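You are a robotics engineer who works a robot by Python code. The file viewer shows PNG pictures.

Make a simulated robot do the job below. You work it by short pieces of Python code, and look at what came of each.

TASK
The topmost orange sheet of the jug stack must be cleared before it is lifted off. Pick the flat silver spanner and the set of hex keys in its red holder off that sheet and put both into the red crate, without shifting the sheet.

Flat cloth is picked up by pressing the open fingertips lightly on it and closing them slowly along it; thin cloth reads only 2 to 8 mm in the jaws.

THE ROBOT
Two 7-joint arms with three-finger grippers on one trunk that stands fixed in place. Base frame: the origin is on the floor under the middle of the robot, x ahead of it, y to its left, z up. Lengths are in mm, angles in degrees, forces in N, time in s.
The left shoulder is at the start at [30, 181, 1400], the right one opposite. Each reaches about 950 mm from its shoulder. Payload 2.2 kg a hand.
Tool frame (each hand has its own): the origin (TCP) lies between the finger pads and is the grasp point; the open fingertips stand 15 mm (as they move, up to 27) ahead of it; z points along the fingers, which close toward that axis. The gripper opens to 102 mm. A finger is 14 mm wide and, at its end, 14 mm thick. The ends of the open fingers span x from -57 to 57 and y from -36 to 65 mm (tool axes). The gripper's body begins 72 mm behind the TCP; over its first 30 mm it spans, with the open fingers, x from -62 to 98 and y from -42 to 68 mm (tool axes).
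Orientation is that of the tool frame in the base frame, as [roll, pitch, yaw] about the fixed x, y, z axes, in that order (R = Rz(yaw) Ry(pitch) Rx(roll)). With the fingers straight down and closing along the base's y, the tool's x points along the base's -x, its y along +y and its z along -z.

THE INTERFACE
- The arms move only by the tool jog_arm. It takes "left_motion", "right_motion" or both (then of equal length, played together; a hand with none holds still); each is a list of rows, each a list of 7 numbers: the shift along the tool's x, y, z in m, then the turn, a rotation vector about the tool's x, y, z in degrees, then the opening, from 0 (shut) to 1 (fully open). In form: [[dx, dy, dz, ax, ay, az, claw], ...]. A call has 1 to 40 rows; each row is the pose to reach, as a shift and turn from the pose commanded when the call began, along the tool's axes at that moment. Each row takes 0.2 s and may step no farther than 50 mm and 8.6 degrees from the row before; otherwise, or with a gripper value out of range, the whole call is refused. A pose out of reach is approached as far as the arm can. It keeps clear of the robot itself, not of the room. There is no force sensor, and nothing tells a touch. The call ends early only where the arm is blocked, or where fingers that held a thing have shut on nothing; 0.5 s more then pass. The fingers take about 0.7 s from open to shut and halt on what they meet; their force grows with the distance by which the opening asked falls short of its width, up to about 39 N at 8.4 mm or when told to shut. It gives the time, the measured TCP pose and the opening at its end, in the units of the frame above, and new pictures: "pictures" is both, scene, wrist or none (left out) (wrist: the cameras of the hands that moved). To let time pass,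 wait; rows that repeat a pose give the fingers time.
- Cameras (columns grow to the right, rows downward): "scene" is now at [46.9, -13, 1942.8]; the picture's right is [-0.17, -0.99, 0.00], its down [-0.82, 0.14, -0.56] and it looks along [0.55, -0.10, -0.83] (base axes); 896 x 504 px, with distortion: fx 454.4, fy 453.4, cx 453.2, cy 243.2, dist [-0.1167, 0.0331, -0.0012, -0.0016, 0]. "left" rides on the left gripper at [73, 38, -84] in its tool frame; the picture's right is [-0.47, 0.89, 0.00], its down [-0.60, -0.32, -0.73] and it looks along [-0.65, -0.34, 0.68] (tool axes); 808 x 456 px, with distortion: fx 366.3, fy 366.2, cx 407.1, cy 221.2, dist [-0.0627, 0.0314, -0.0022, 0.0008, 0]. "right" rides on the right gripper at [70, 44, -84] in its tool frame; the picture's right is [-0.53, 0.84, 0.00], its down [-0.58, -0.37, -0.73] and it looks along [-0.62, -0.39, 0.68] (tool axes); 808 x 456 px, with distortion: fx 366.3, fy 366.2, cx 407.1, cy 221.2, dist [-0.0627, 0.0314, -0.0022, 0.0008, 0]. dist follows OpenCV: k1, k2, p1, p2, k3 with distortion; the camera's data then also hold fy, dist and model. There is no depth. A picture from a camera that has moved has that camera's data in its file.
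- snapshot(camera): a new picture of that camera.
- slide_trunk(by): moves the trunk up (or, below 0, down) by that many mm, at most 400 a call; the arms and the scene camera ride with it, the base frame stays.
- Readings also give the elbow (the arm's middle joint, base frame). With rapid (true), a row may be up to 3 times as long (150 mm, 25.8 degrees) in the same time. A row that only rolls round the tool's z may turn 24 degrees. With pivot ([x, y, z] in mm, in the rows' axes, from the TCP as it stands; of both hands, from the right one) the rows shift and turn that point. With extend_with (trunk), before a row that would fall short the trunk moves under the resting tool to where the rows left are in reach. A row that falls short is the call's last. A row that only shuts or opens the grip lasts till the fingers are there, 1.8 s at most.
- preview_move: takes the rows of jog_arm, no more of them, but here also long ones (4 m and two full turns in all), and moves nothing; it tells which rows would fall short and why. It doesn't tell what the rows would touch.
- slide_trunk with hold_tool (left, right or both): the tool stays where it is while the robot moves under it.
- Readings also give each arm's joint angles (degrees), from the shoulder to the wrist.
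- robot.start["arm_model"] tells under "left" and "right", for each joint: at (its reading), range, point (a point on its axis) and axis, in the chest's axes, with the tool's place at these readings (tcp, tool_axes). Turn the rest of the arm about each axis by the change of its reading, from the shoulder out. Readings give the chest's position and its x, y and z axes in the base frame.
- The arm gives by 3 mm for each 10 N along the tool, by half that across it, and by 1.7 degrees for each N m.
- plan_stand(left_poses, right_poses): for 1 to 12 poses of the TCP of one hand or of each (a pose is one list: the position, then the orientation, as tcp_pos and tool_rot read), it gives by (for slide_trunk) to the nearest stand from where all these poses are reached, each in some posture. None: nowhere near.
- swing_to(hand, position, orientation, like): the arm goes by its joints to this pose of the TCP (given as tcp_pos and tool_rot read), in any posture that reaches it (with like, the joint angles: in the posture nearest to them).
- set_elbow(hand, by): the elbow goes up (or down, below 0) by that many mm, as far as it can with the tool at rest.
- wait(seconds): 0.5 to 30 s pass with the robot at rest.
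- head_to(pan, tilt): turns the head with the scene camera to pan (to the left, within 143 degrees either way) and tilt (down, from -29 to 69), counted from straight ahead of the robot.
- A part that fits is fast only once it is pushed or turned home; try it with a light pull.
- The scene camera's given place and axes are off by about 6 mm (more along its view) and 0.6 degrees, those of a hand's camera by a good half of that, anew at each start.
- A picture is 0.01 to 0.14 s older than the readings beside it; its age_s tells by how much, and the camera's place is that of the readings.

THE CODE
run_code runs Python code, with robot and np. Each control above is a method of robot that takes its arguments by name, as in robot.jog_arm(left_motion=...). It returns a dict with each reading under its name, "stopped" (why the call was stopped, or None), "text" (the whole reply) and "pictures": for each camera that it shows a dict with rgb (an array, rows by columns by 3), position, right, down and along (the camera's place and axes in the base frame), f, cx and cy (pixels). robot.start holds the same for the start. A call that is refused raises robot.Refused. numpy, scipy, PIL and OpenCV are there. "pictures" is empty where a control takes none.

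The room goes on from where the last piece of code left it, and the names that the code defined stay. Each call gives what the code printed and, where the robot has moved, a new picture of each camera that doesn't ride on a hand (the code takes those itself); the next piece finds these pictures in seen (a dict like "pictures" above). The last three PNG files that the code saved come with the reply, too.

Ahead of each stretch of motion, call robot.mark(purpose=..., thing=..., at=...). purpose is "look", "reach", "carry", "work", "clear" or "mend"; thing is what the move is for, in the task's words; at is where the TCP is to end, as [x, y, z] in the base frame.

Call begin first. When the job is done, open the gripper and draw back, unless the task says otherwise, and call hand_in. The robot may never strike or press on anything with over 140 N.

Request:
begin()

```text
The code runs in /workdir/runs/start0.
clock: 0.0
left_tcp_pos: [445.5, 287.0, 1558.6]
left_tool_rot: [180.0, -0.1, 179.9]
left_opening: 100.2
left_joint angles: [-4.7, 3.3, 2.6, 85.0, -20.0, 90.7, 4.7]
left_elbow: [94.7, 300.6, 1748.8]
right_tcp_pos: [320.9, -377.2, 1553.3]
right_tool_rot: [-179.9, -0.1, -180.0]
right_opening: 99.6
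right_joint angles: [10.3, -19.1, 10.9, 94.5, -19.7, 89.8, -10.9]
right_elbow: [-15.2, -297.2, 1748.9]
trunk travel left (down, up): [-484.0, 56.0]
chest position: [2.5, -0.6, 1397.7]
chest axes: [[1.0, -0.0004, -0.0018], [0.0004, 1.0, 0.0002], [0.0018, -0.0002, 1.0]]
head pan, tilt: [-9.8, 55.9]
at 0 s; pictures: scene
```

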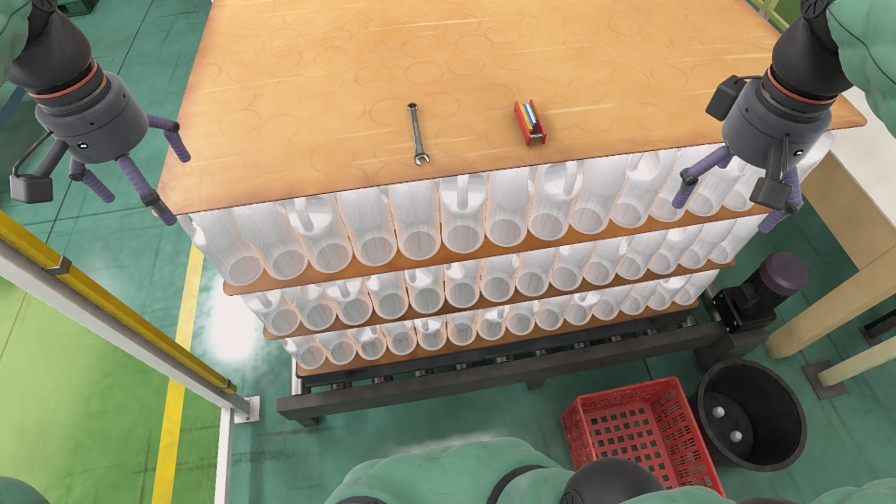

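```python
from PIL import Image
import cv2
s=robot.start
for k,v in s.items():
    if k not in('pictures',): print(k,':',v)
for k,v in s['pictures'].items():
    print(k,{a:b for a,b in v.items() if a!='rgb'})
im=s['pictures']['scene']['rgb']
Image.fromarray(im).resize((1792,1008),Image.LANCZOS).save('s0.png')
L=robot.snapshot(camera='left');R=robot.snapshot(camera='right')
Image.fromarray(L['pictures']['left']['rgb']).save('l0.png')
Image.fromarray(R['pictures']['right']['rgb']).save('r0.png')
print({a:b for a,b in L['pictures']['left'].items() if a!='rgb'})
print({a:b for a,b in R['pictures']['right'].items() if a!='rgb'})
```

```text
stopped : None
text : clock: 0.0
left_tcp_pos: [445.5, 287.0, 1558.6]
left_tool_rot: [180.0, -0.1, 179.9]
left_opening: 100.2
left_joint angles: [-4.7, 3.3, 2.6, 85.0, -20.0, 90.7, 4.7]
left_elbow: [94.7, 300.6, 1748.8]
right_tcp_pos: [320.9, -377.2, 1553.3]
right_tool_rot: [-179.9, -0.1, -180.0]
right_opening: 99.6
right_joint angles: [10.3, -19.1, 10.9, 94.5, -19.7, 89.8, -10.9]
right_elbow: [-15.2, -297.2, 1748.9]
trunk travel left (down, up): [-484.0, 56.0]
chest position: [2.5, -0.6, 1397.7]
chest axes: [[1.0, -0.0004, -0.0018], [0.0004, 1.0, 0.0002], [0.0018, -0.0002, 1.0]]
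head pan, tilt: [-9.8, 55.9]
clock : 0.0
left_tcp_pos : [445.5, 287.0, 1558.6]
left_tool_rot : [180.0, -0.1, 179.9]
left_opening : 100.2
left_joint angles : [-4.7, 3.3, 2.6, 85.0, -20.0, 90.7, 4.7]
left_elbow : [94.7, 300.6, 1748.8]
right_tcp_pos : [320.9, -377.2, 1553.3]
right_tool_rot : [-179.9, -0.1, -180.0]
right_opening : 99.6
right_joint angles : [10.3, -19.1, 10.9, 94.5, -19.7, 89.8, -10.9]
right_elbow : [-15.2, -297.2, 1748.9]
trunk travel left (down, up) : [-484.0, 56.0]
chest position : [2.5, -0.6, 1397.7]
chest axes : [[1.0, -0.0004, -0.0018], [0.0004, 1.0, 0.0002], [0.0018, -0.0002, 1.0]]
head pan, tilt : [-9.8, 55.9]
arm_model : {'left': {'at': [-4.7, 3.33, 2.59, 85.04, -19.99, 90.66, 4.74], 'range': [[-129.0, 129.0], [-84.0, 118.0], [-26.0, 95.0], [2.0, 147.0], [-164.0, 164.0], [-115.0, 115.0], [-172.0, 172.0]], 'point': [[27.8, 124.0, -156.0], [27.5, 181.5, 1.4], [38.0, 244.8, 177.2], [94.7, 302.9, 350.2], [205.4, 306.8, 387.4], [439.6, 287.3, 390.8], [439.8, 287.3, 320.8]], 'axis': [[-0.0017, 0.3431, 0.9393], [0.0825, 0.9362, -0.3418], [0.0825, 0.9362, -0.3418], [0.0825, 0.9362, -0.3418], [-0.9965, 0.0826, -0.0142], [0.0826, 0.9966, 0.0], [-0.0026, 0.0002, 1.0]], 'slides': [False, False, False, False, False, False, False], 'tcp': [440.2, 287.3, 162.3], 'tool_axes': [[-1.0, 0.0, -0.0026], [0.0, 1.0, -0.0002], [0.0026, -0.0002, -1.0]]}, 'right': {'at': [10.29, -19.07, 10.93, 94.53, -19.71, 89.85, -10.87], 'range': [[-129.0, 129.0], [-84.0, 118.0], [-26.0, 95.0], [2.0, 147.0], [-164.0, 164.0], [-115.0, 115.0], [-172.0, 172.0]], 'point': [[27.8, -123.6, -155.9], [27.5, -181.0, 1.4], [-33.0, -231.4, 171.3], [-22.4, -298.6, 349.8], [83.8, -332.1, 385.5], [314.6, -376.6, 385.5], [314.8, -376.6, 315.5]], 'axis': [[0.0017, 0.3427, -0.9394], [0.178, 0.9243, 0.3376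], [0.178, 0.9243, 0.3376], [0.178, 0.9243, 0.3376], [0.982, -0.189, -0.0001], [0.189, 0.982, 0.0004], [0.0026, -0.0001, -1.0]], 'slides': [False, False, False, False, False, False, False], 'tcp': [315.2, -376.6, 157.0], 'tool_axes': [[-1.0, 0.0004, -0.0026], [0.0004, 1.0, -0.0001], [0.0026, -0.0001, -1.0]]}}
scene {'position': array([  46.9,  -13. , 1942.8]), 'right': array([-1.707e-01, -9.853e-01,  1.000e-04]), 'down': array([-0.8167,  0.1414, -0.5594]), 'along': array([ 0.5512, -0.0956, -0.8289]), 'f': 454.4, 'cx': 453.2, 'cy': 243.2, 'fy': 453.4, 'dist': array([-0.1167,  0.0331, -0.0012, -0.0016,  0.    ]), 'model': 'radial', 'age_s': 0.047}
right {'position': array([ 250.5, -332. , 1636.3]), 'right': array([ 0.5357,  0.8444, -0.0021]), 'down': array([ 0.5771, -0.3643,  0.7309]), 'along': array([ 0.6164, -0.3927, -0.6825]), 'f': 366.3, 'cx': 407.1, 'cy': 221.2, 'fy': 366.2, 'dist': array([-0.0627,  0.0314, -0.0022,  0.0008,  0.    ]), 'model': 'radial', 'age_s': 0.036}
left {'position': array([ 371.6,  326.1, 1642.3]), 'right': array([0.4655, 0.8851, 0.    ]), 'down': array([ 0.6044, -0.3178,  0.7305]), 'along': array([ 0.6466, -0.34  , -0.6829]), 'f': 366.3, 'cx': 407.1, 'cy': 221.2, 'fy': 366.2, 'dist': array([-0.0627,  0.0314, -0.0022,  0.0008,  0.    ]), 'model': 'radial', 'age_s': 0.029}
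{'position': array([ 371.6,  326.1, 1642.3]), 'right': array([0.4655, 0.8851, 0.    ]), 'down': array([ 0.6044, -0.3178,  0.7305]), 'along': array([ 0.6466, -0.34  , -0.6829]), 'f': 366.3, 'cx': 407.1, 'cy': 221.2, 'fy': 366.2, 'dist': array([-0.0627,  0.0314, -0.0022,  0.0008,  0.    ]), 'model': 'radial', 'age_s': 0.029}
{'position': array([ 250.5, -332. , 1636.3]), 'right': array([ 0.5357,  0.8444, -0.0021]), 'down': array([ 0.5771, -0.3643,  0.7309]), 'along': array([ 0.6164, -0.3927, -0.6825]), 'f': 366.3, 'cx': 407.1, 'cy': 221.2, 'fy': 366.2, 'dist': array([-0.0627,  0.0314, -0.0022,  0.0008,  0.    ]), 'model': 'radial', 'age_s': 0.036}
at 0 s; pictures: s0.png, l0.png, r0.png
```

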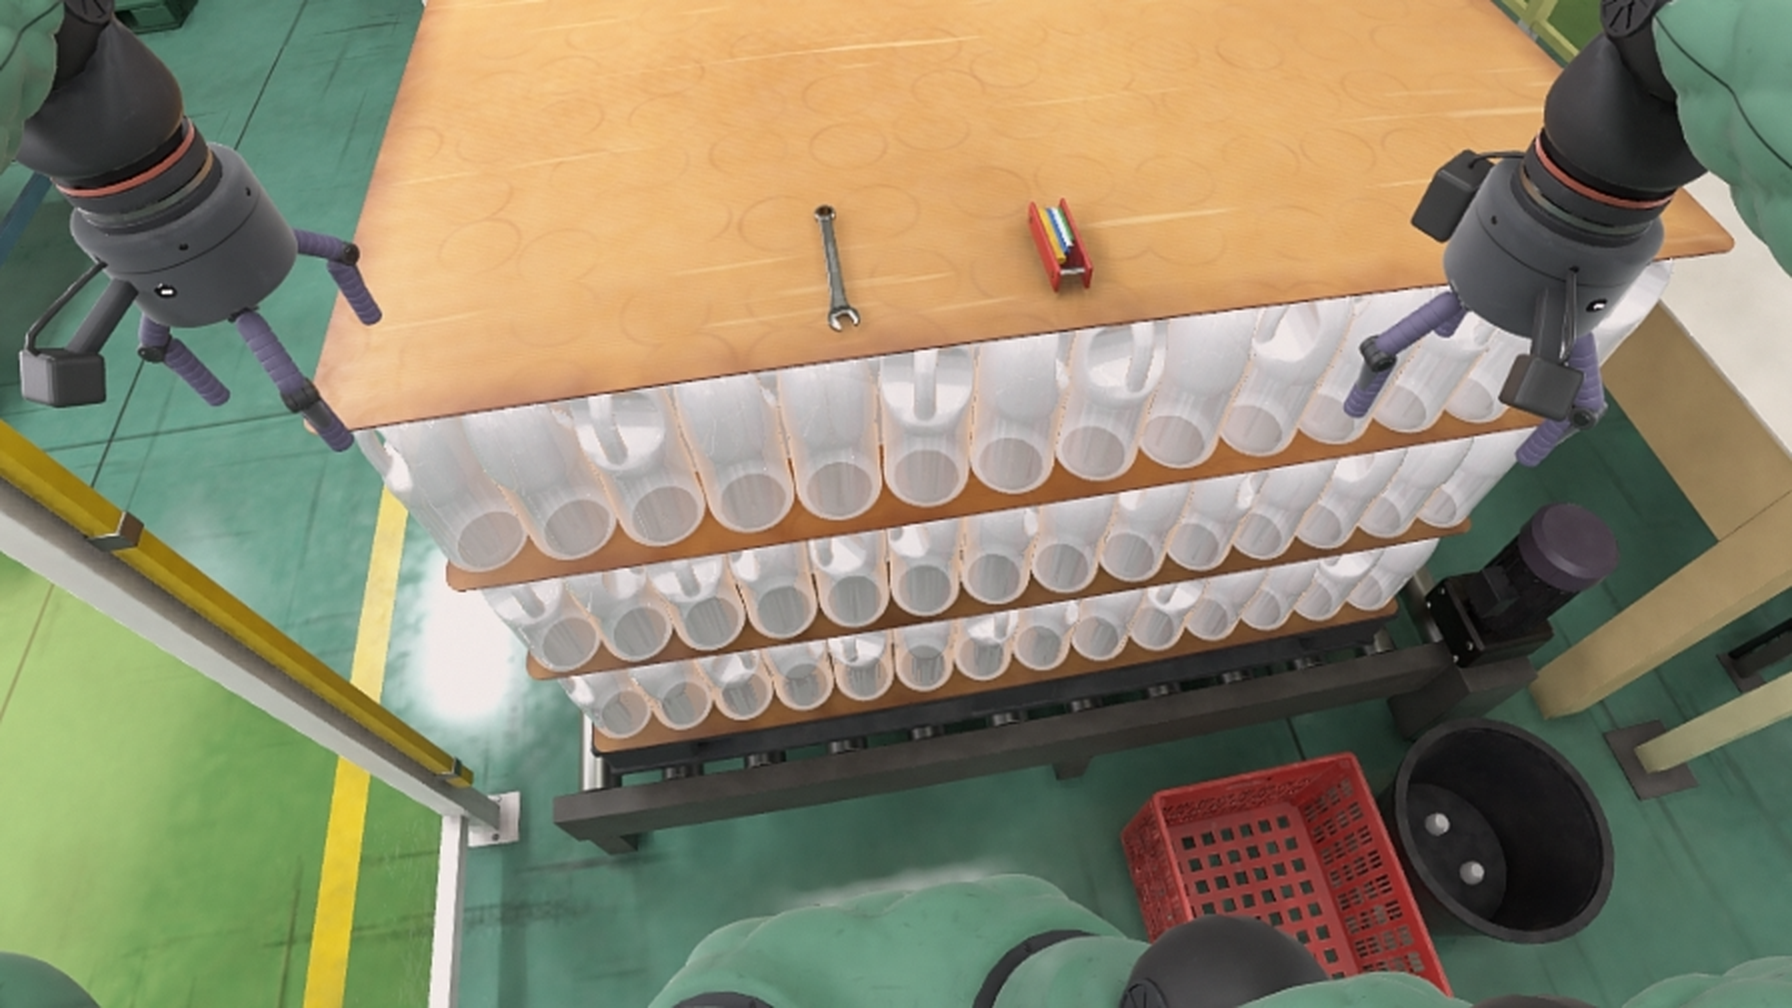

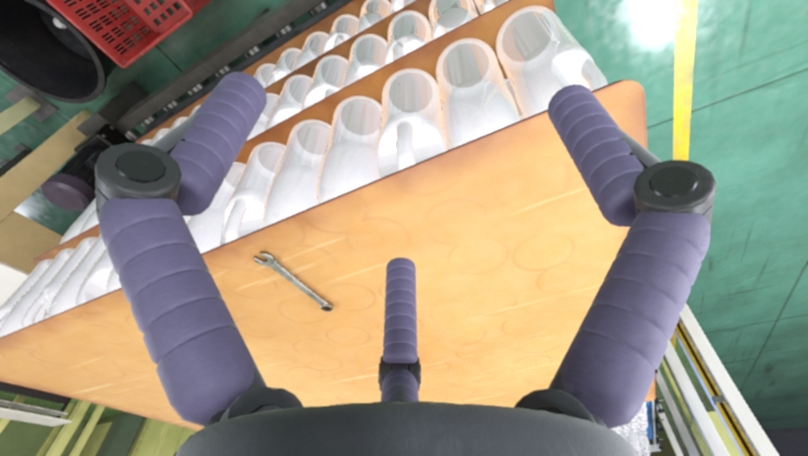

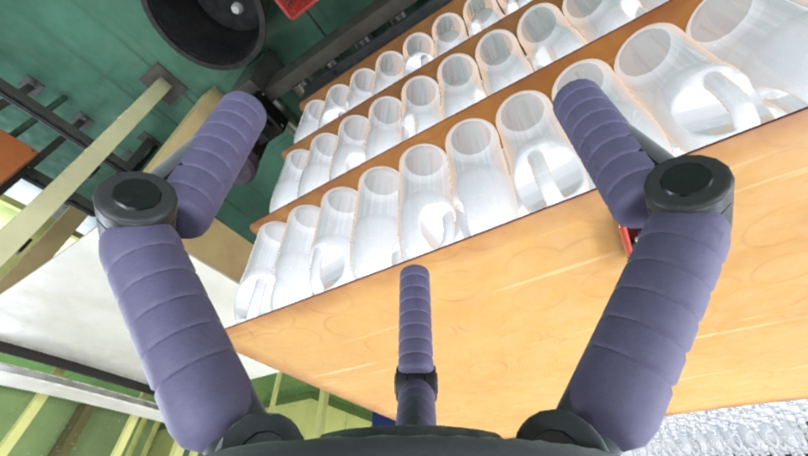

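```python
from scipy.spatial.transform import Rotation as Rot
S0=s['pictures']['scene'];L0=L['pictures']['left'];R0=R['pictures']['right']
def KM(c): return np.array([[c['f'],0,c['cx']],[0,c.get('fy',c['f']),c['cy']],[0,0,1.]])
def CM(c): return np.array([c['right'],c['down'],c['along']],float)
def ray(c,u,v):
    p=cv2.undistortPointsIter(np.array([[[u,v]]],float),KM(c),np.array(c['dist'],float),None,None,(cv2.TERM_CRITERIA_COUNT|cv2.TERM_CRITERIA_EPS,100,1e-9))[0,0]
    d=CM(c).T@np.array([p[0],p[1],1.]);return np.array(c['position'],float),d/np.linalg.norm(d)
def onz(c,u,v,z):
    o,d=ray(c,u,v);return o+d*(z-o[2])/d[2]
def proj(c,P):
    P=np.atleast_2d(np.array(P,float));q=(P-c['position'])@CM(c).T
    return cv2.projectPoints(q,np.zeros(3),np.zeros(3),KM(c),np.array(c['dist'],float))[0][:,0]
def tri(*obs):
    A=np.zeros((3,3));b=np.zeros(3);rs=[ray(*o) for o in obs]
    for o,d in rs:
        M=np.eye(3)-np.outer(d,d);A+=M;b+=M@o
    P=np.linalg.solve(A,b)
    return P.round(1),[round(float(np.linalg.norm(np.cross(P-o,d))),1) for o,d in rs]
def crop(c,x0,y0,x1,y1,k,name,step=10):
    a=np.array(Image.fromarray(c['rgb'][y0:y1,x0:x1]).resize(((x1-x0)*k,(y1-y0)*k),Image.BICUBIC)).copy()
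    for x in range((x0//step+1)*step,x1,step):
        X=int((x-x0+.5)*k);cv2.line(a,(X,0),(X,8),(0,0,255),1);cv2.putText(a,str(x),(X-12,20),0,0.4,(0,0,255),1)
    for y in range((y0//step+1)*step,y1,step):
        Y=int((y-y0+.5)*k);cv2.line(a,(0,Y),(8,Y),(0,0,255),1);cv2.putText(a,str(y),(10,Y+4),0,0.4,(0,0,255),1)
    Image.fromarray(a).save(name)
crop(S0,390,85,570,180,8,'a.png')
crop(L0,235,235,350,325,8,'b.png')
crop(S0,540,350,820,504,5,'c.png',20)
```

```text
at 0 s; pictures: a.png, b.png, c.png
```

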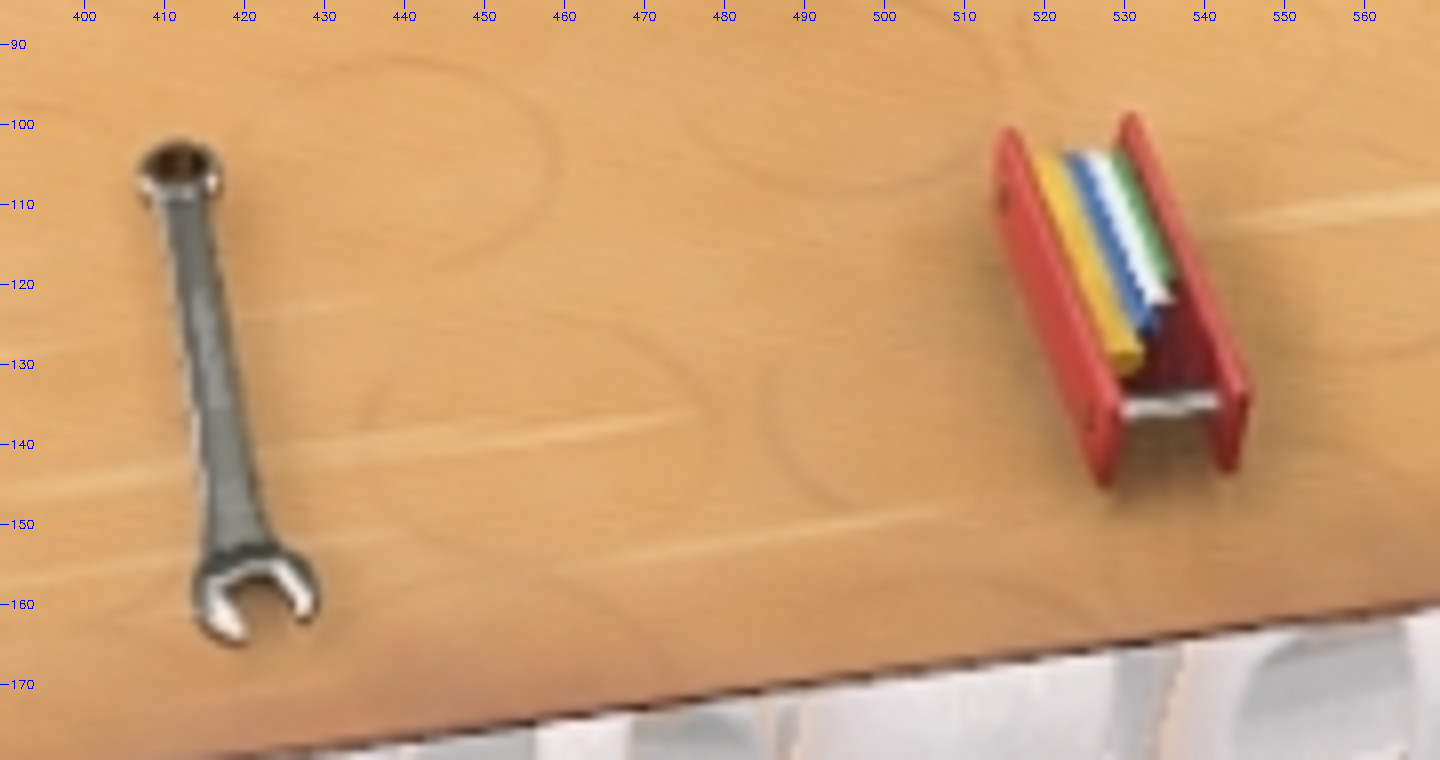

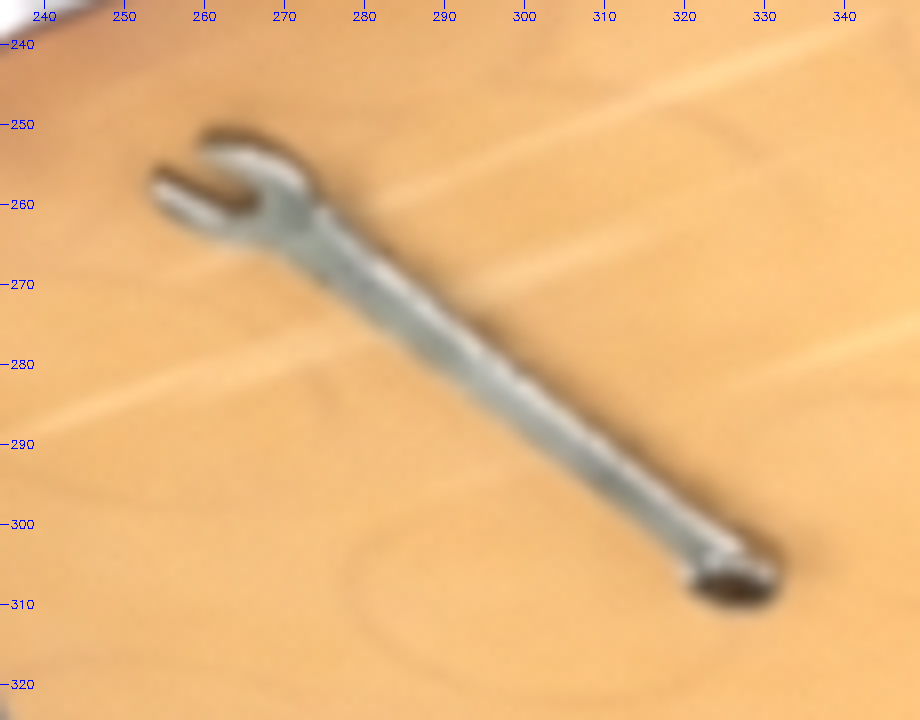

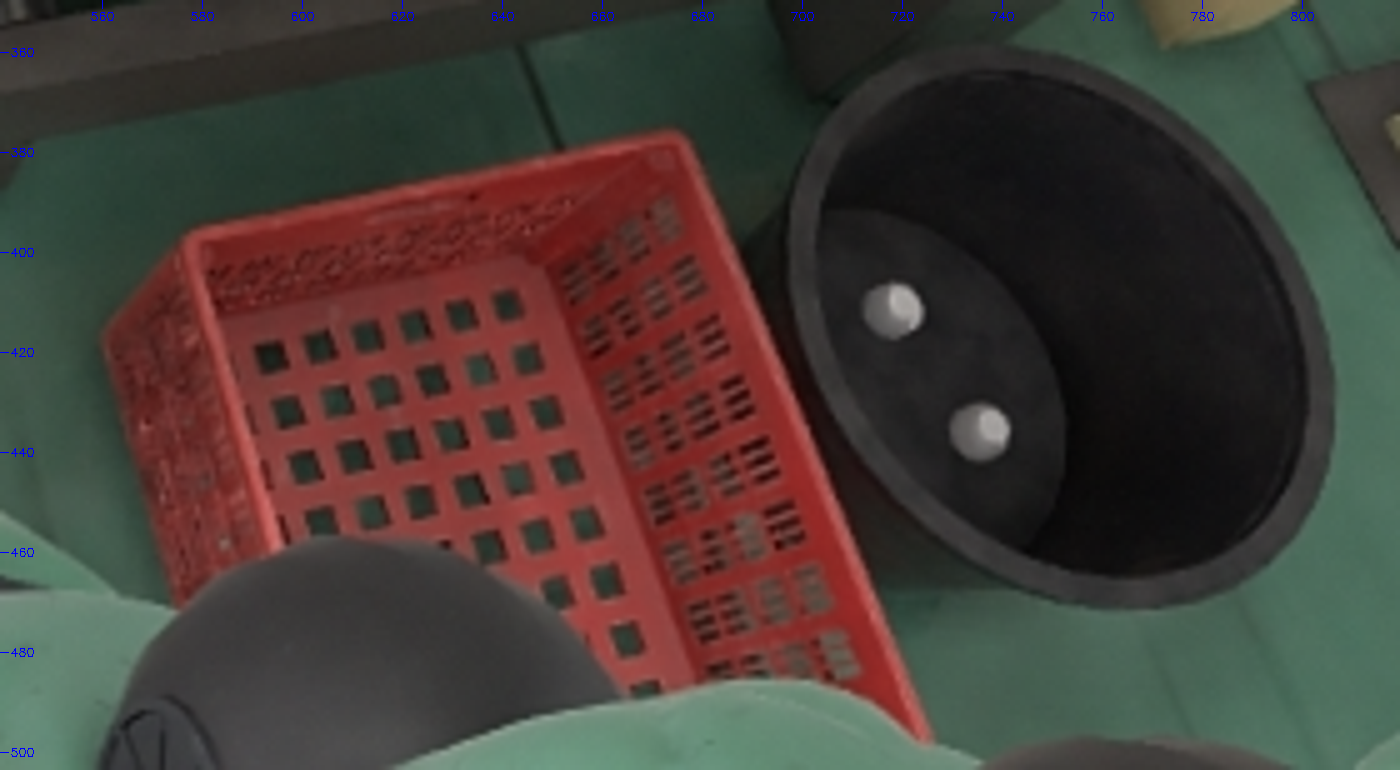

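```python
print('ring',tri((S0,411.8,105),(L0,326.5,308)))
print('jaw',tri((S0,421.3,155.5),(L0,266,261)))
print('tipL',tri((S0,419,163),(L0,260,254)))
print('tipR',tri((S0,427.5,160),(L0,254,258.5)))
print('sheet corner R',tri((S0,866,123),(R0,225,329)))
crop(L0,0,0,230,120,6,'a.png',20)
crop(R0,130,0,350,90,6,'b.png',20)
crop(R0,590,200,680,280,8,'c.png',10)
for z in (0,10,300):
  print(z,[onz(S0,u,v,z).round() for u,v in [(560,418),(645,401),(577,397),(676,376),(726,497)]])
```

```text
ring (array([ 807.1,  -58.6, 1326.6]), [4.9, 4.9])
jaw (array([ 659.2,  -58.4, 1324.5]), [5.2, 5.2])
tipL (array([ 640.2,  -51.6, 1326.1]), [4.4, 4.4])
tipR (array([ 644.9,  -68.2, 1325.6]), [4.8, 4.8])
sheet corner R (array([  835.1, -1414. ,  1105. ]), [15.5, 15.5])
0 [array([ 392., -526.,    0.]), array([ 388., -911.,    0.]), array([ 464., -624.,    0.]), array([  464., -1094.,     0.]), array([  -45., -1096.,     0.])]
10 [array([ 391., -524.,   10.]), array([ 386., -906.,   10.]), array([ 462., -621.,   10.]), array([  462., -1088.,    10.]), array([  -44., -1090.,    10.])]
300 [array([ 339., -447.,  300.]), array([ 335., -772.,  300.]), array([ 399., -529.,  300.]), array([ 399., -927.,  300.]), array([ -30., -928.,  300.])]
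at 0 s; pictures: a.png, b.png, c.png
```

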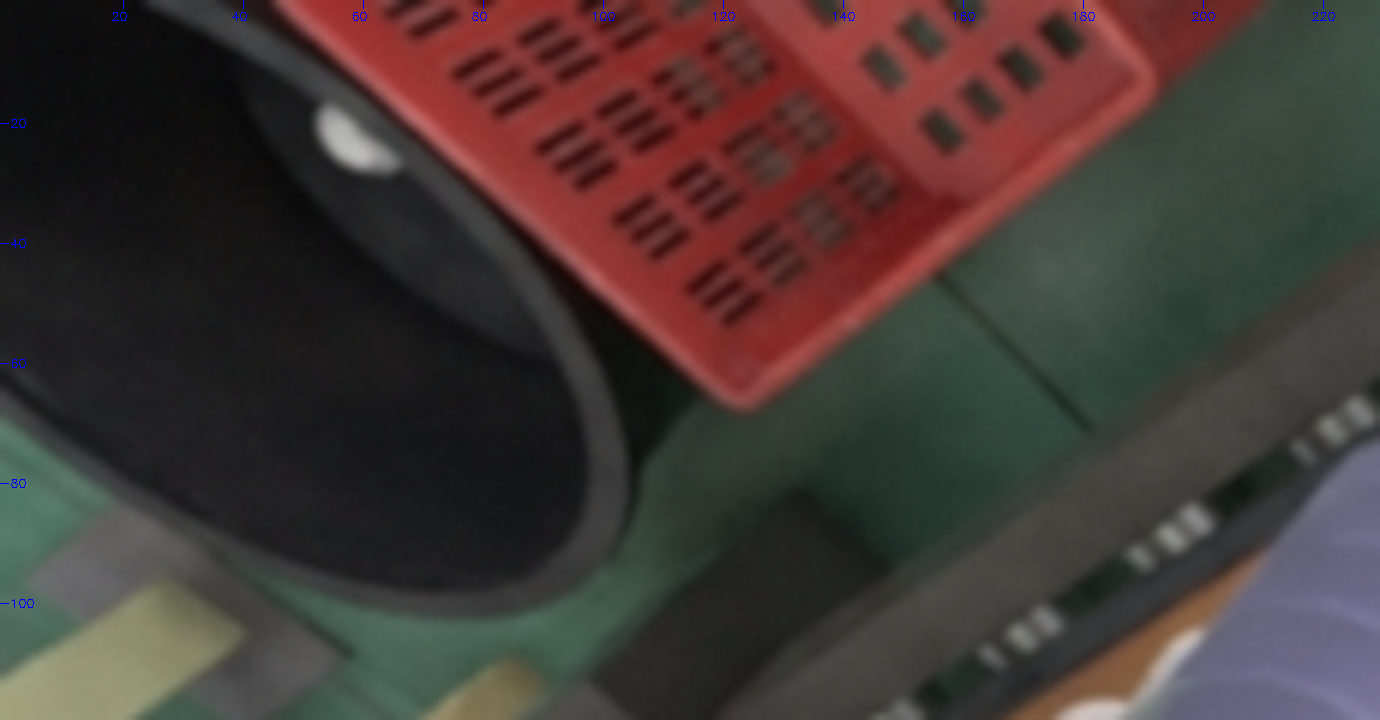

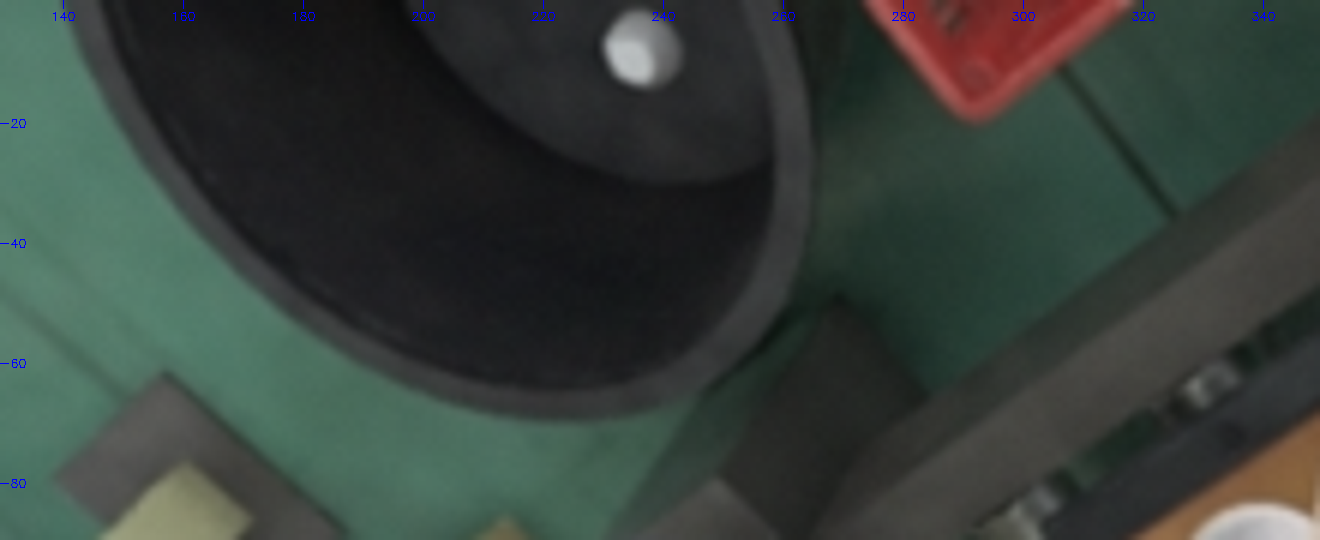

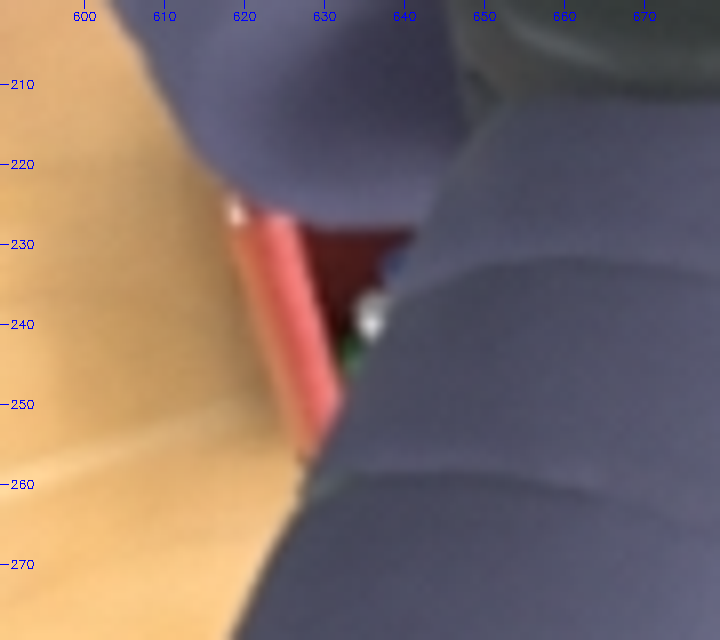

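```python
print('far right rim',tri((S0,675,377),(L0,123,66),(R0,292,18)))
print('far left rim',tri((S0,578,398),(L0,191,15)))
print('hole',tri((S0,641,410.5),(L0,156.5,21.5)))
print('white key tip',tri((S0,534.5,122),(R0,636,238.5)))
print('green key tip',tri((S0,535.5,118.5),(R0,633.5,243.5)))
for z in (1320,):
    print([onz(S0,u,v,z).round() for u,v in [(866,123),(569,160),(430,178),(200,210),(152,212)]])
    print([onz(R0,u,v,z).round() for u,v in [(225,329),(400,264),(590,191),(807,107)]])
    print([onz(L0,u,v,z).round() for u,v in [(0,337),(210,251),(400,171),(540,113),(635,82)]])
for p in ([200,-640,30],[200,-640,100],[150,-620,30],[100,-620,30],[200,-680,30],[200,-640,200],[200,-640,400]):
  for o in ([180,0,180],[160,0,180],[-160,0,180]):
    try:
        r=robot.plan_stand(right_poses=[p+o]);print(p,o,r['text'])
    except robot.Refused as e: print(p,o,e)
print(robot.plan_stand(right_poses=[[730,-58,1345,180,0,180],[720,-280,1345,180,0,180]])['text'])
```

```text
far right rim (array([ 391.9, -898.9,  306. ]), [16.7, 8.9, 10.3])
far left rim (array([ 395.1, -535.8,  276.6]), [5.7, 5.7])
hole (array([ 349. , -884.5,  -28.2]), [10.0, 10.0])
white key tip (array([ 678.3, -278.6, 1360.1]), [4.3, 4.3])
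green key tip (array([ 686.7, -282.8, 1360.6]), [4.7, 4.7])
[array([  624., -1062.,  1320.]), array([ 613., -336., 1320.]), array([ 611.,  -68., 1320.]), array([ 610.,  352., 1320.]), array([ 622.,  444., 1320.])]
[array([ 606., -970., 1320.]), array([ 607., -571., 1320.]), array([ 607., -305., 1320.]), array([ 607., -102., 1320.])]
[array([ 599., -736., 1320.]), array([ 601., -115., 1320.]), array([ 600.,  197., 1320.]), array([ 600.,  354., 1320.]), array([ 608.,  442., 1320.])]
[200, -640, 30] [180, 0, 180] by: None
[200, -640, 30] [160, 0, 180] by: None
[200, -640, 30] [-160, 0, 180] by: None
[200, -640, 100] [180, 0, 180] by: None
[200, -640, 100] [160, 0, 180] by: None
[200, -640, 100] [-160, 0, 180] by: None
[150, -620, 30] [180, 0, 180] by: None
[150, -620, 30] [160, 0, 180] by: None
[150, -620, 30] [-160, 0, 180] by: None
[100, -620, 30] [180, 0, 180] by: None
[100, -620, 30] [160, 0, 180] by: None
[100, -620, 30] [-160, 0, 180] by: None
[200, -680, 30] [180, 0, 180] by: None
[200, -680, 30] [160, 0, 180] by: None
[200, -680, 30] [-160, 0, 180] by: None
[200, -640, 200] [180, 0, 180] by: None
[200, -640, 200] [160, 0, 180] by: None
[200, -640, 200] [-160, 0, 180] by: None
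[200, -640, 400] [180, 0, 180] by: -400.0
[200, -640, 400] [160, 0, 180] by: -400.0
[200, -640, 400] [-160, 0, 180] by: -400.0
by: None
at 0 s; pictures: scene
```

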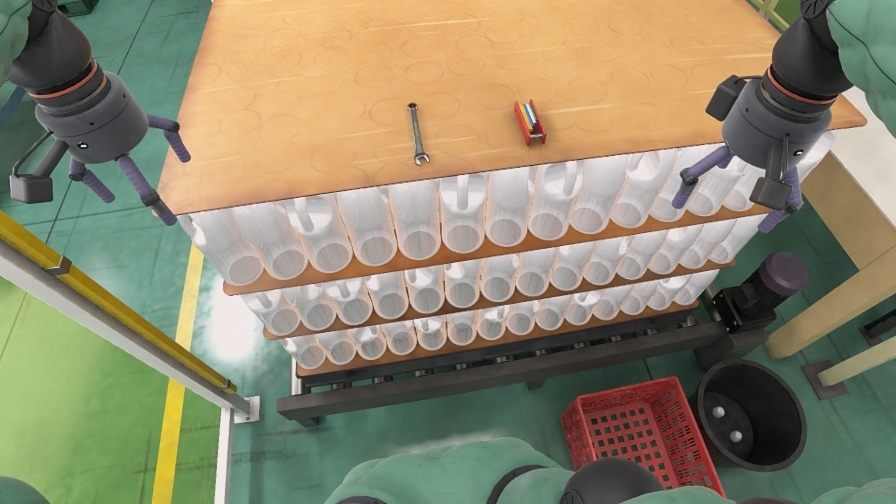

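```python
from scipy.optimize import least_squares, minimize
AM=s['arm_model']
def fk(h,q,full=False):
    m=AM[h];T=np.eye(4);pts=[]
    for i in range(7):
        a=np.array(m['axis'][i]);a=a/np.linalg.norm(a);p=np.array(m['point'][i])
        pts.append(T[:3,:3]@p+T[:3,3])
        Rm=Rot.from_rotvec(a*np.radians(q[i]-m['at'][i])).as_matrix()
        X=np.eye(4);X[:3,:3]=Rm;X[:3,3]=p-Rm@p;T=T@X
    P=T[:3,:3]@np.array(m['tcp'])+T[:3,3];Rt=T[:3,:3]@np.array(m['tool_axes']).T
    return (P,Rt,np.array(pts)) if full else (P,Rt)
C0=np.array(s['chest position'])
def E(o): return Rot.from_euler('xyz',o,degrees=True).as_matrix()
def eul(Rm): return Rot.from_matrix(Rm).as_euler('xyz',degrees=True)
def ik(h,P,Rm,q0,dz=0,w=0.02):
    rg=np.array(AM[h]['range']);q0=np.clip(q0,rg[:,0]+.01,rg[:,1]-.01)
    def f(q):
        p,r=fk(h,q);return np.r_[p+C0+[0,0,dz]-P,Rot.from_matrix(r@Rm.T).as_rotvec()*300,w*(q-q0)]
    r=least_squares(f,q0,bounds=(rg[:,0],rg[:,1]));return r.x,np.linalg.norm(r.fun[:6])
pp=np.array(AM['right']['point']);print(np.linalg.norm(np.diff(np.r_[pp,[AM['right']['tcp']]],axis=0),axis=1))
rg=np.array(AM['right']['range'])
rng=np.random.default_rng(0)
for xy in ([100,-620],[100,-680],[200,-640],[250,-660],[30,-620],[30,-700]):
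    best=None
    for t in range(8):
        q0=rng.uniform(rg[:,0],rg[:,1])
        r=minimize(lambda q:fk('right',q)[0][2],q0,bounds=rg,constraints={'type':'eq','fun':lambda q:(fk('right',q)[0]+C0)[:2]-xy},method='SLSQP')
        if r.success and(best is None or r.fun<best.fun):best=r
    P,Rt=fk('right',best.x);print(xy,(P+C0-[0,0,484]).round(),Rt[:,2].round(2),best.x.round())
```

```text
[167.44593157 187.26030012 191.02473662 116.94092526 235.05082429
  70.00028571 158.50050473]
[100, -620] [ 100. -620.   78.] [ 0.07 -0.41 -0.91] [  84.  118.    6.   18.   -0.   -6. -160.]
[100, -680] [ 100. -680.  108.] [ 0.09 -0.48 -0.87] [ 85. 118.   1.  17. 164.   6.  98.]
[200, -640] [ 200. -640.  101.] [ 0.17 -0.44 -0.88] [ 77. 118.   3.  18.  -0.  -6. 107.]
[250, -660] [ 250. -660.  123.] [ 0.22 -0.47 -0.85] [ 73. 118.   0.  18.  -0.  -6. 131.]
[30, -620] [  30. -620.   75.] [ 0.   -0.41 -0.91] [ 90. 118.   6.  18.  -0.  -6.  73.]
[30, -700] [  30. -700.  117.] [ 0.   -0.51 -0.86] [ 90. 118.  -0.  18.  -0.  -6. 136.]
at 0 s; pictures: none, as the robot has not moved
```

```python
qR=np.array(s['right_joint angles'])
for dz in (0,30,56):
  for x in (705,715,725):
    for lean in (0,3,6):
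        Rm=Rot.from_euler('y',-lean,degrees=True).as_matrix()@E([180,0,180])
        q,e=ik('right',[x,-60,1347],Rm,qR,dz);print(dz,x,lean,q.round(),round(e,1))
for x in (690,700,710,720):
    print(x,robot.plan_stand(right_poses=[[x,-60,1347,180,0,180]])['text'])
print('hex top',[onz(S0,u,v,1355).round() for u,v in [(515.5,101),(530.8,99),(529,135.5),(545,133.5)]])
print('hex bottom',[onz(S0,u,v,1323).round() for u,v in [(527.5,145.5),(543,143.5)]])
crop(R0,530,60,750,240,5,'a.png')
crop(R0,80,70,300,250,5,'b.png')
crop(R0,370,250,470,440,5,'c.png')
```

```text
0 705 0 [-14.  62.   0.  36. -19.  87.  17.] 0.0
0 705 3 [-15.  57.   4.  41. -20.  81.  18.] 0.0
0 705 6 [-15.  53.   7.  45. -22.  75.  19.] 0.0
0 715 0 [-14.  68.  -3.  30. -19.  90.  15.] 0.1
0 715 3 [-15.  61.   1.  37. -20.  83.  17.] 0.0
0 715 6 [-15.  57.   4.  42. -21.  77.  18.] 0.0
0 725 0 [-14.  79. -11.  19. -20.  98.  12.] 1.0
0 725 3 [-14.  67.  -2.  31. -20.  87.  15.] 0.0
0 725 6 [-15.  61.   2.  38. -21.  80.  17.] 0.0
30 705 0 [-14.  61.   3.  39. -20.  82.  17.] 0.0
30 705 3 [-14.  57.   6.  43. -21.  77.  19.] 0.0
30 705 6 [-14.  53.   9.  47. -22.  72.  20.] 0.0
30 715 0 [-13.  66.  -0.  34. -20.  85.  16.] 0.0
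30 715 3 [-14.  61.   3.  40. -21.  79.  18.] 0.0
30 715 6 [-14.  56.   6.  44. -22.  73.  19.] 0.0
30 725 0 [-13.  73.  -5.  28. -19.  89.  14.] 0.1
30 725 3 [-13.  65.   1.  35. -20.  82.  16.] 0.0
30 725 6 [-14.  60.   4.  40. -22.  76.  18.] 0.0
56 705 0 [-13.  61.   4.  41. -20.  79.  18.] 0.0
56 705 3 [-13.  57.   7.  45. -21.  74.  19.] 0.0
56 705 6 [-13.  53.  10.  49. -22.  68.  21.] 0.0
56 715 0 [-13.  65.   2.  37. -20.  82.  17.] 0.0
56 715 3 [-13.  61.   5.  41. -21.  76.  18.] 0.0
56 715 6 [-13.  56.   8.  45. -22.  70.  20.] 0.0
56 725 0 [-13.  71.  -2.  31. -20.  85.  15.] 0.1
56 725 3 [-13.  65.   2.  37. -21.  78.  17.] 0.0
56 725 6 [-13.  60.   6.  42. -22.  72.  19.] 0.0
690 by: None
700 by: None
710 by: None
720 by: None
hex top [array([ 757., -264., 1355.]), array([ 759., -296., 1355.]), array([ 655., -263., 1355.]), array([ 655., -295., 1355.])]
hex bottom [array([ 661., -266., 1323.]), array([ 661., -298., 1323.])]
at 0 s; pictures: scene, a.png, b.png, c.png
```

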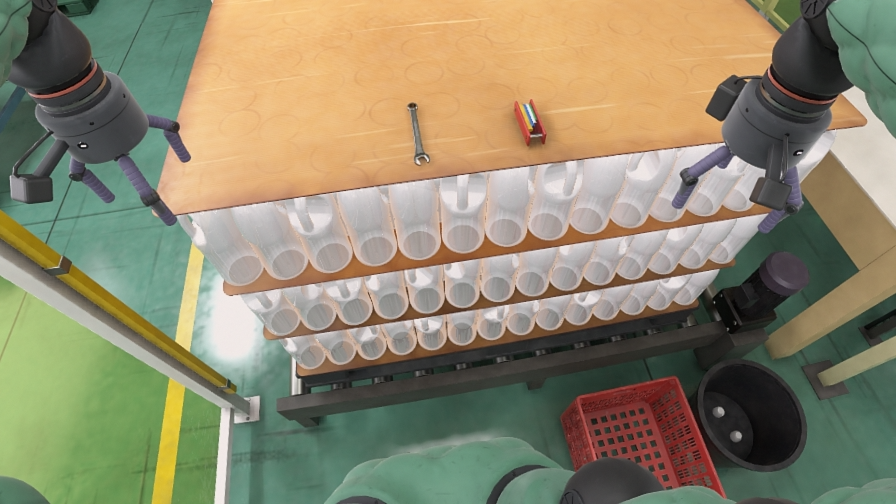

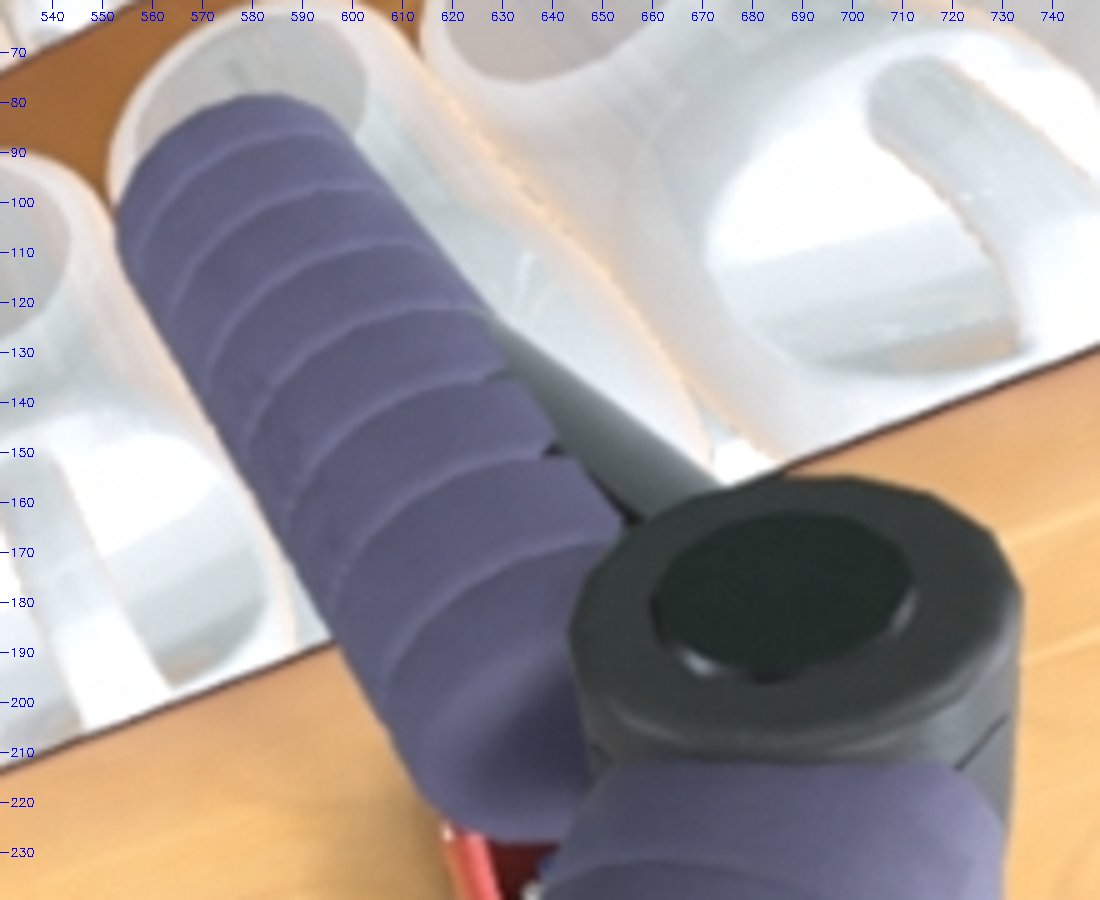

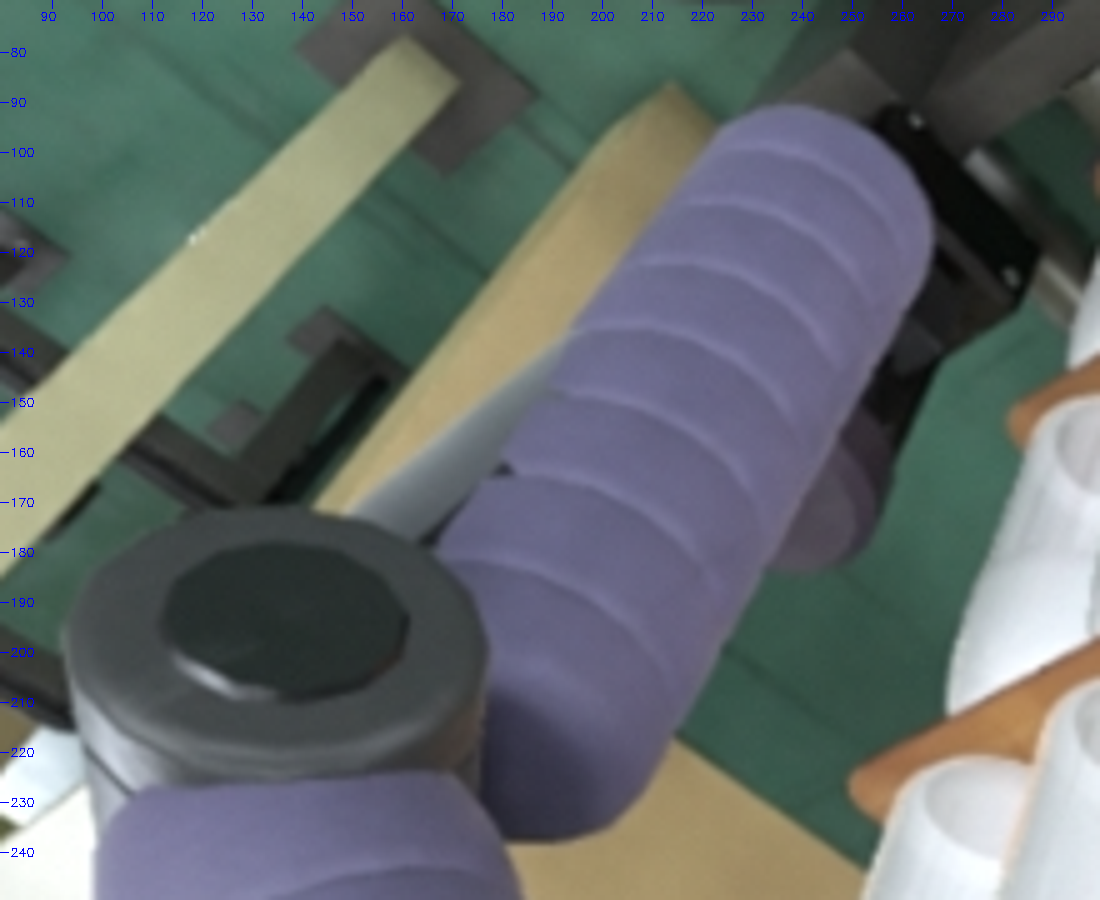

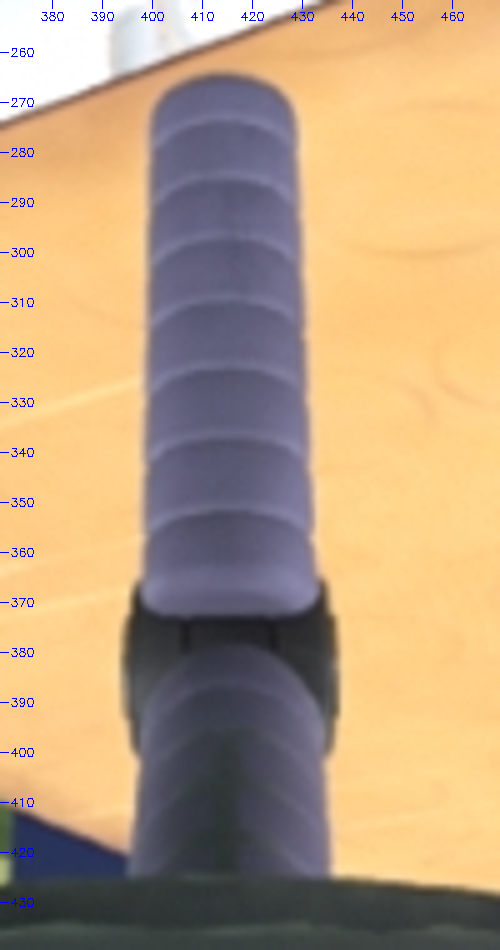

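```python
st=dict(s)
def cur(): return np.array(st['right_tcp_pos'],float),E(st['right_tool_rot'])
def mkrow(P,Rm,g,base=None):
    P0,Rb=base or cur()
    return list(Rb.T@(np.array(P)-P0)/1000)+list(Rot.from_matrix(Rb.T@Rm).as_rotvec(degrees=True))+[g]
def RY(a): return Rot.from_euler('y',a,degrees=True).as_matrix()
def RZ(a): return Rot.from_euler('z',a,degrees=True).as_matrix()
def RX(a): return Rot.from_euler('x',a,degrees=True).as_matrix()
D=E([180,0,180])
for P,lean in (([690,-60,1347],0),([705,-60,1347],0),([715,-60,1347],0),([715,-60,1347],4),([715,-60,1347],8),([707,-283,1352],0),([707,-283,1352],6)):
    r=robot.preview_move(right_motion=[mkrow([P[0]-40,P[1],1420],RY(-lean)@D,.6),mkrow(P,RY(-lean)@D,.6)])
    print(P,lean,r['text'],'\n')
```

```text
[690, -60, 1347] 0 every row is in reach 

[705, -60, 1347] 0 every row is in reach 

[715, -60, 1347] 0 every row is in reach 

[715, -60, 1347] 4 every row is in reach 

[715, -60, 1347] 8 every row is in reach 

[707, -283, 1352] 0 every row is in reach 

[707, -283, 1352] 6 every row is in reach
at 0 s; pictures: scene
```

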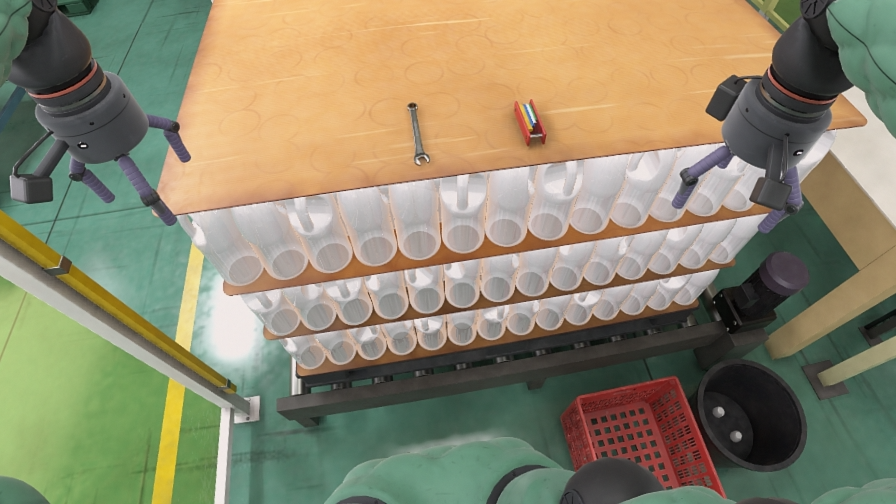

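```python
from scipy.interpolate import CubicSpline, PchipInterpolator
cmd={'P':cur()[0],'R':cur()[1],'g':1.0}
def path(wps,vmax=42,amax=7,minrows=2,base=None):
    # wps: list of (P,R,g); smooth path from the commanded pose
    P0,Rb,g0=base or (cmd['P'],cmd['R'],cmd['g'])
    X=[np.r_[P0,0,0,0,g0]]+[np.r_[P,Rot.from_matrix(Rb.T@Rm).as_rotvec(degrees=True),g] for P,Rm,g in wps]
    X=np.array(X,float)
    def cost(X):
        d=np.diff(X,axis=0);return np.maximum(np.maximum(np.linalg.norm(d[:,:3],axis=1)/vmax,np.linalg.norm(d[:,3:6],axis=1)/amax),1e-6)
    t=np.r_[0,np.cumsum(cost(X))]
    f=PchipInterpolator(t,X);tt=np.linspace(0,t[-1],600);XX=f(tt);ss=np.r_[0,np.cumsum(cost(XX))]
    n=minrows
    while True:
        w=np.minimum(1,np.minimum(np.arange(1,n+1),np.arange(n,0,-1))/2.5)
        if w.sum()>=ss[-1]:break
        n+=1
    Y=f(np.interp(np.cumsum(w)/w.sum()*ss[-1],ss,tt))
    return [[float(a) for a in list(Rb.T@(y[:3]-P0)/1000)+list(y[3:6])+[np.clip(y[6],0,1)]] for y in Y]
def upd(r):
    st.update({k:v for k,v in r.items() if k!='pictures'})
    print({k:r.get(k) for k in('stopped','clock','right_tcp_pos','right_tool_rot','right_opening','right_joint angles','chest position','trunk travel left (down, up)')})
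def go(wps,pictures='wrist',**k):
    rows=path(wps,**k);r=robot.jog_arm(right_motion=rows,pictures=pictures)
    cmd.update(P=np.array(wps[-1][0],float),R=wps[-1][1],g=wps[-1][2]);print(len(rows),'rows');upd(r);return r
robot.mark(purpose='reach',thing='flat silver spanner',at=[715,-63,1348])
r=go([([610,-150,1460],D,.56)])
print(r['text'])
R1=r['pictures']['right'];st1=dict(st)
Image.fromarray(R1['rgb']).resize((1616,912),Image.BICUBIC).save('a.png')
```

```text
11 rows
{'stopped': None, 'clock': 4.0, 'right_tcp_pos': [607.0, -148.9, 1462.8], 'right_tool_rot': [-179.9, 0.2, 179.8], 'right_opening': 54.2, 'right_joint angles': [-12.9, 28.5, 11.7, 58.9, -19.7, 85.5, 15.4], 'chest position': [4.3, 1.4, 1399.1], 'trunk travel left (down, up)': [-484.0, 56.0]}
clock: 4.0
left_tcp_pos: [445.1, 287.2, 1556.9]
left_tool_rot: [180.0, -0.1, 179.9]
left_opening: 100.2
left_joint angles: [-4.8, 3.0, 2.6, 85.3, -20.0, 90.7, 4.8]
left_elbow: [97.5, 303.0, 1749.6]
right_tcp_pos: [607.0, -148.9, 1462.8]
right_tool_rot: [-179.9, 0.2, 179.8]
right_opening: 54.2
right_joint angles: [-12.9, 28.5, 11.7, 58.9, -19.7, 85.5, 15.4]
right_elbow: [260.9, -228.9, 1683.3]
right joints allow a turn about the tool's z of: [150.0, -180.0]
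trunk travel left (down, up): [-484.0, 56.0]
chest position: [4.3, 1.4, 1399.1]
chest axes: [[1.0, 0.0, -0.0029], [0.0, 1.0, -0.0004], [0.0029, 0.0004, 1.0]]
head pan, tilt: [-9.8, 55.9]
at 4 s; pictures: scene, a.png
```

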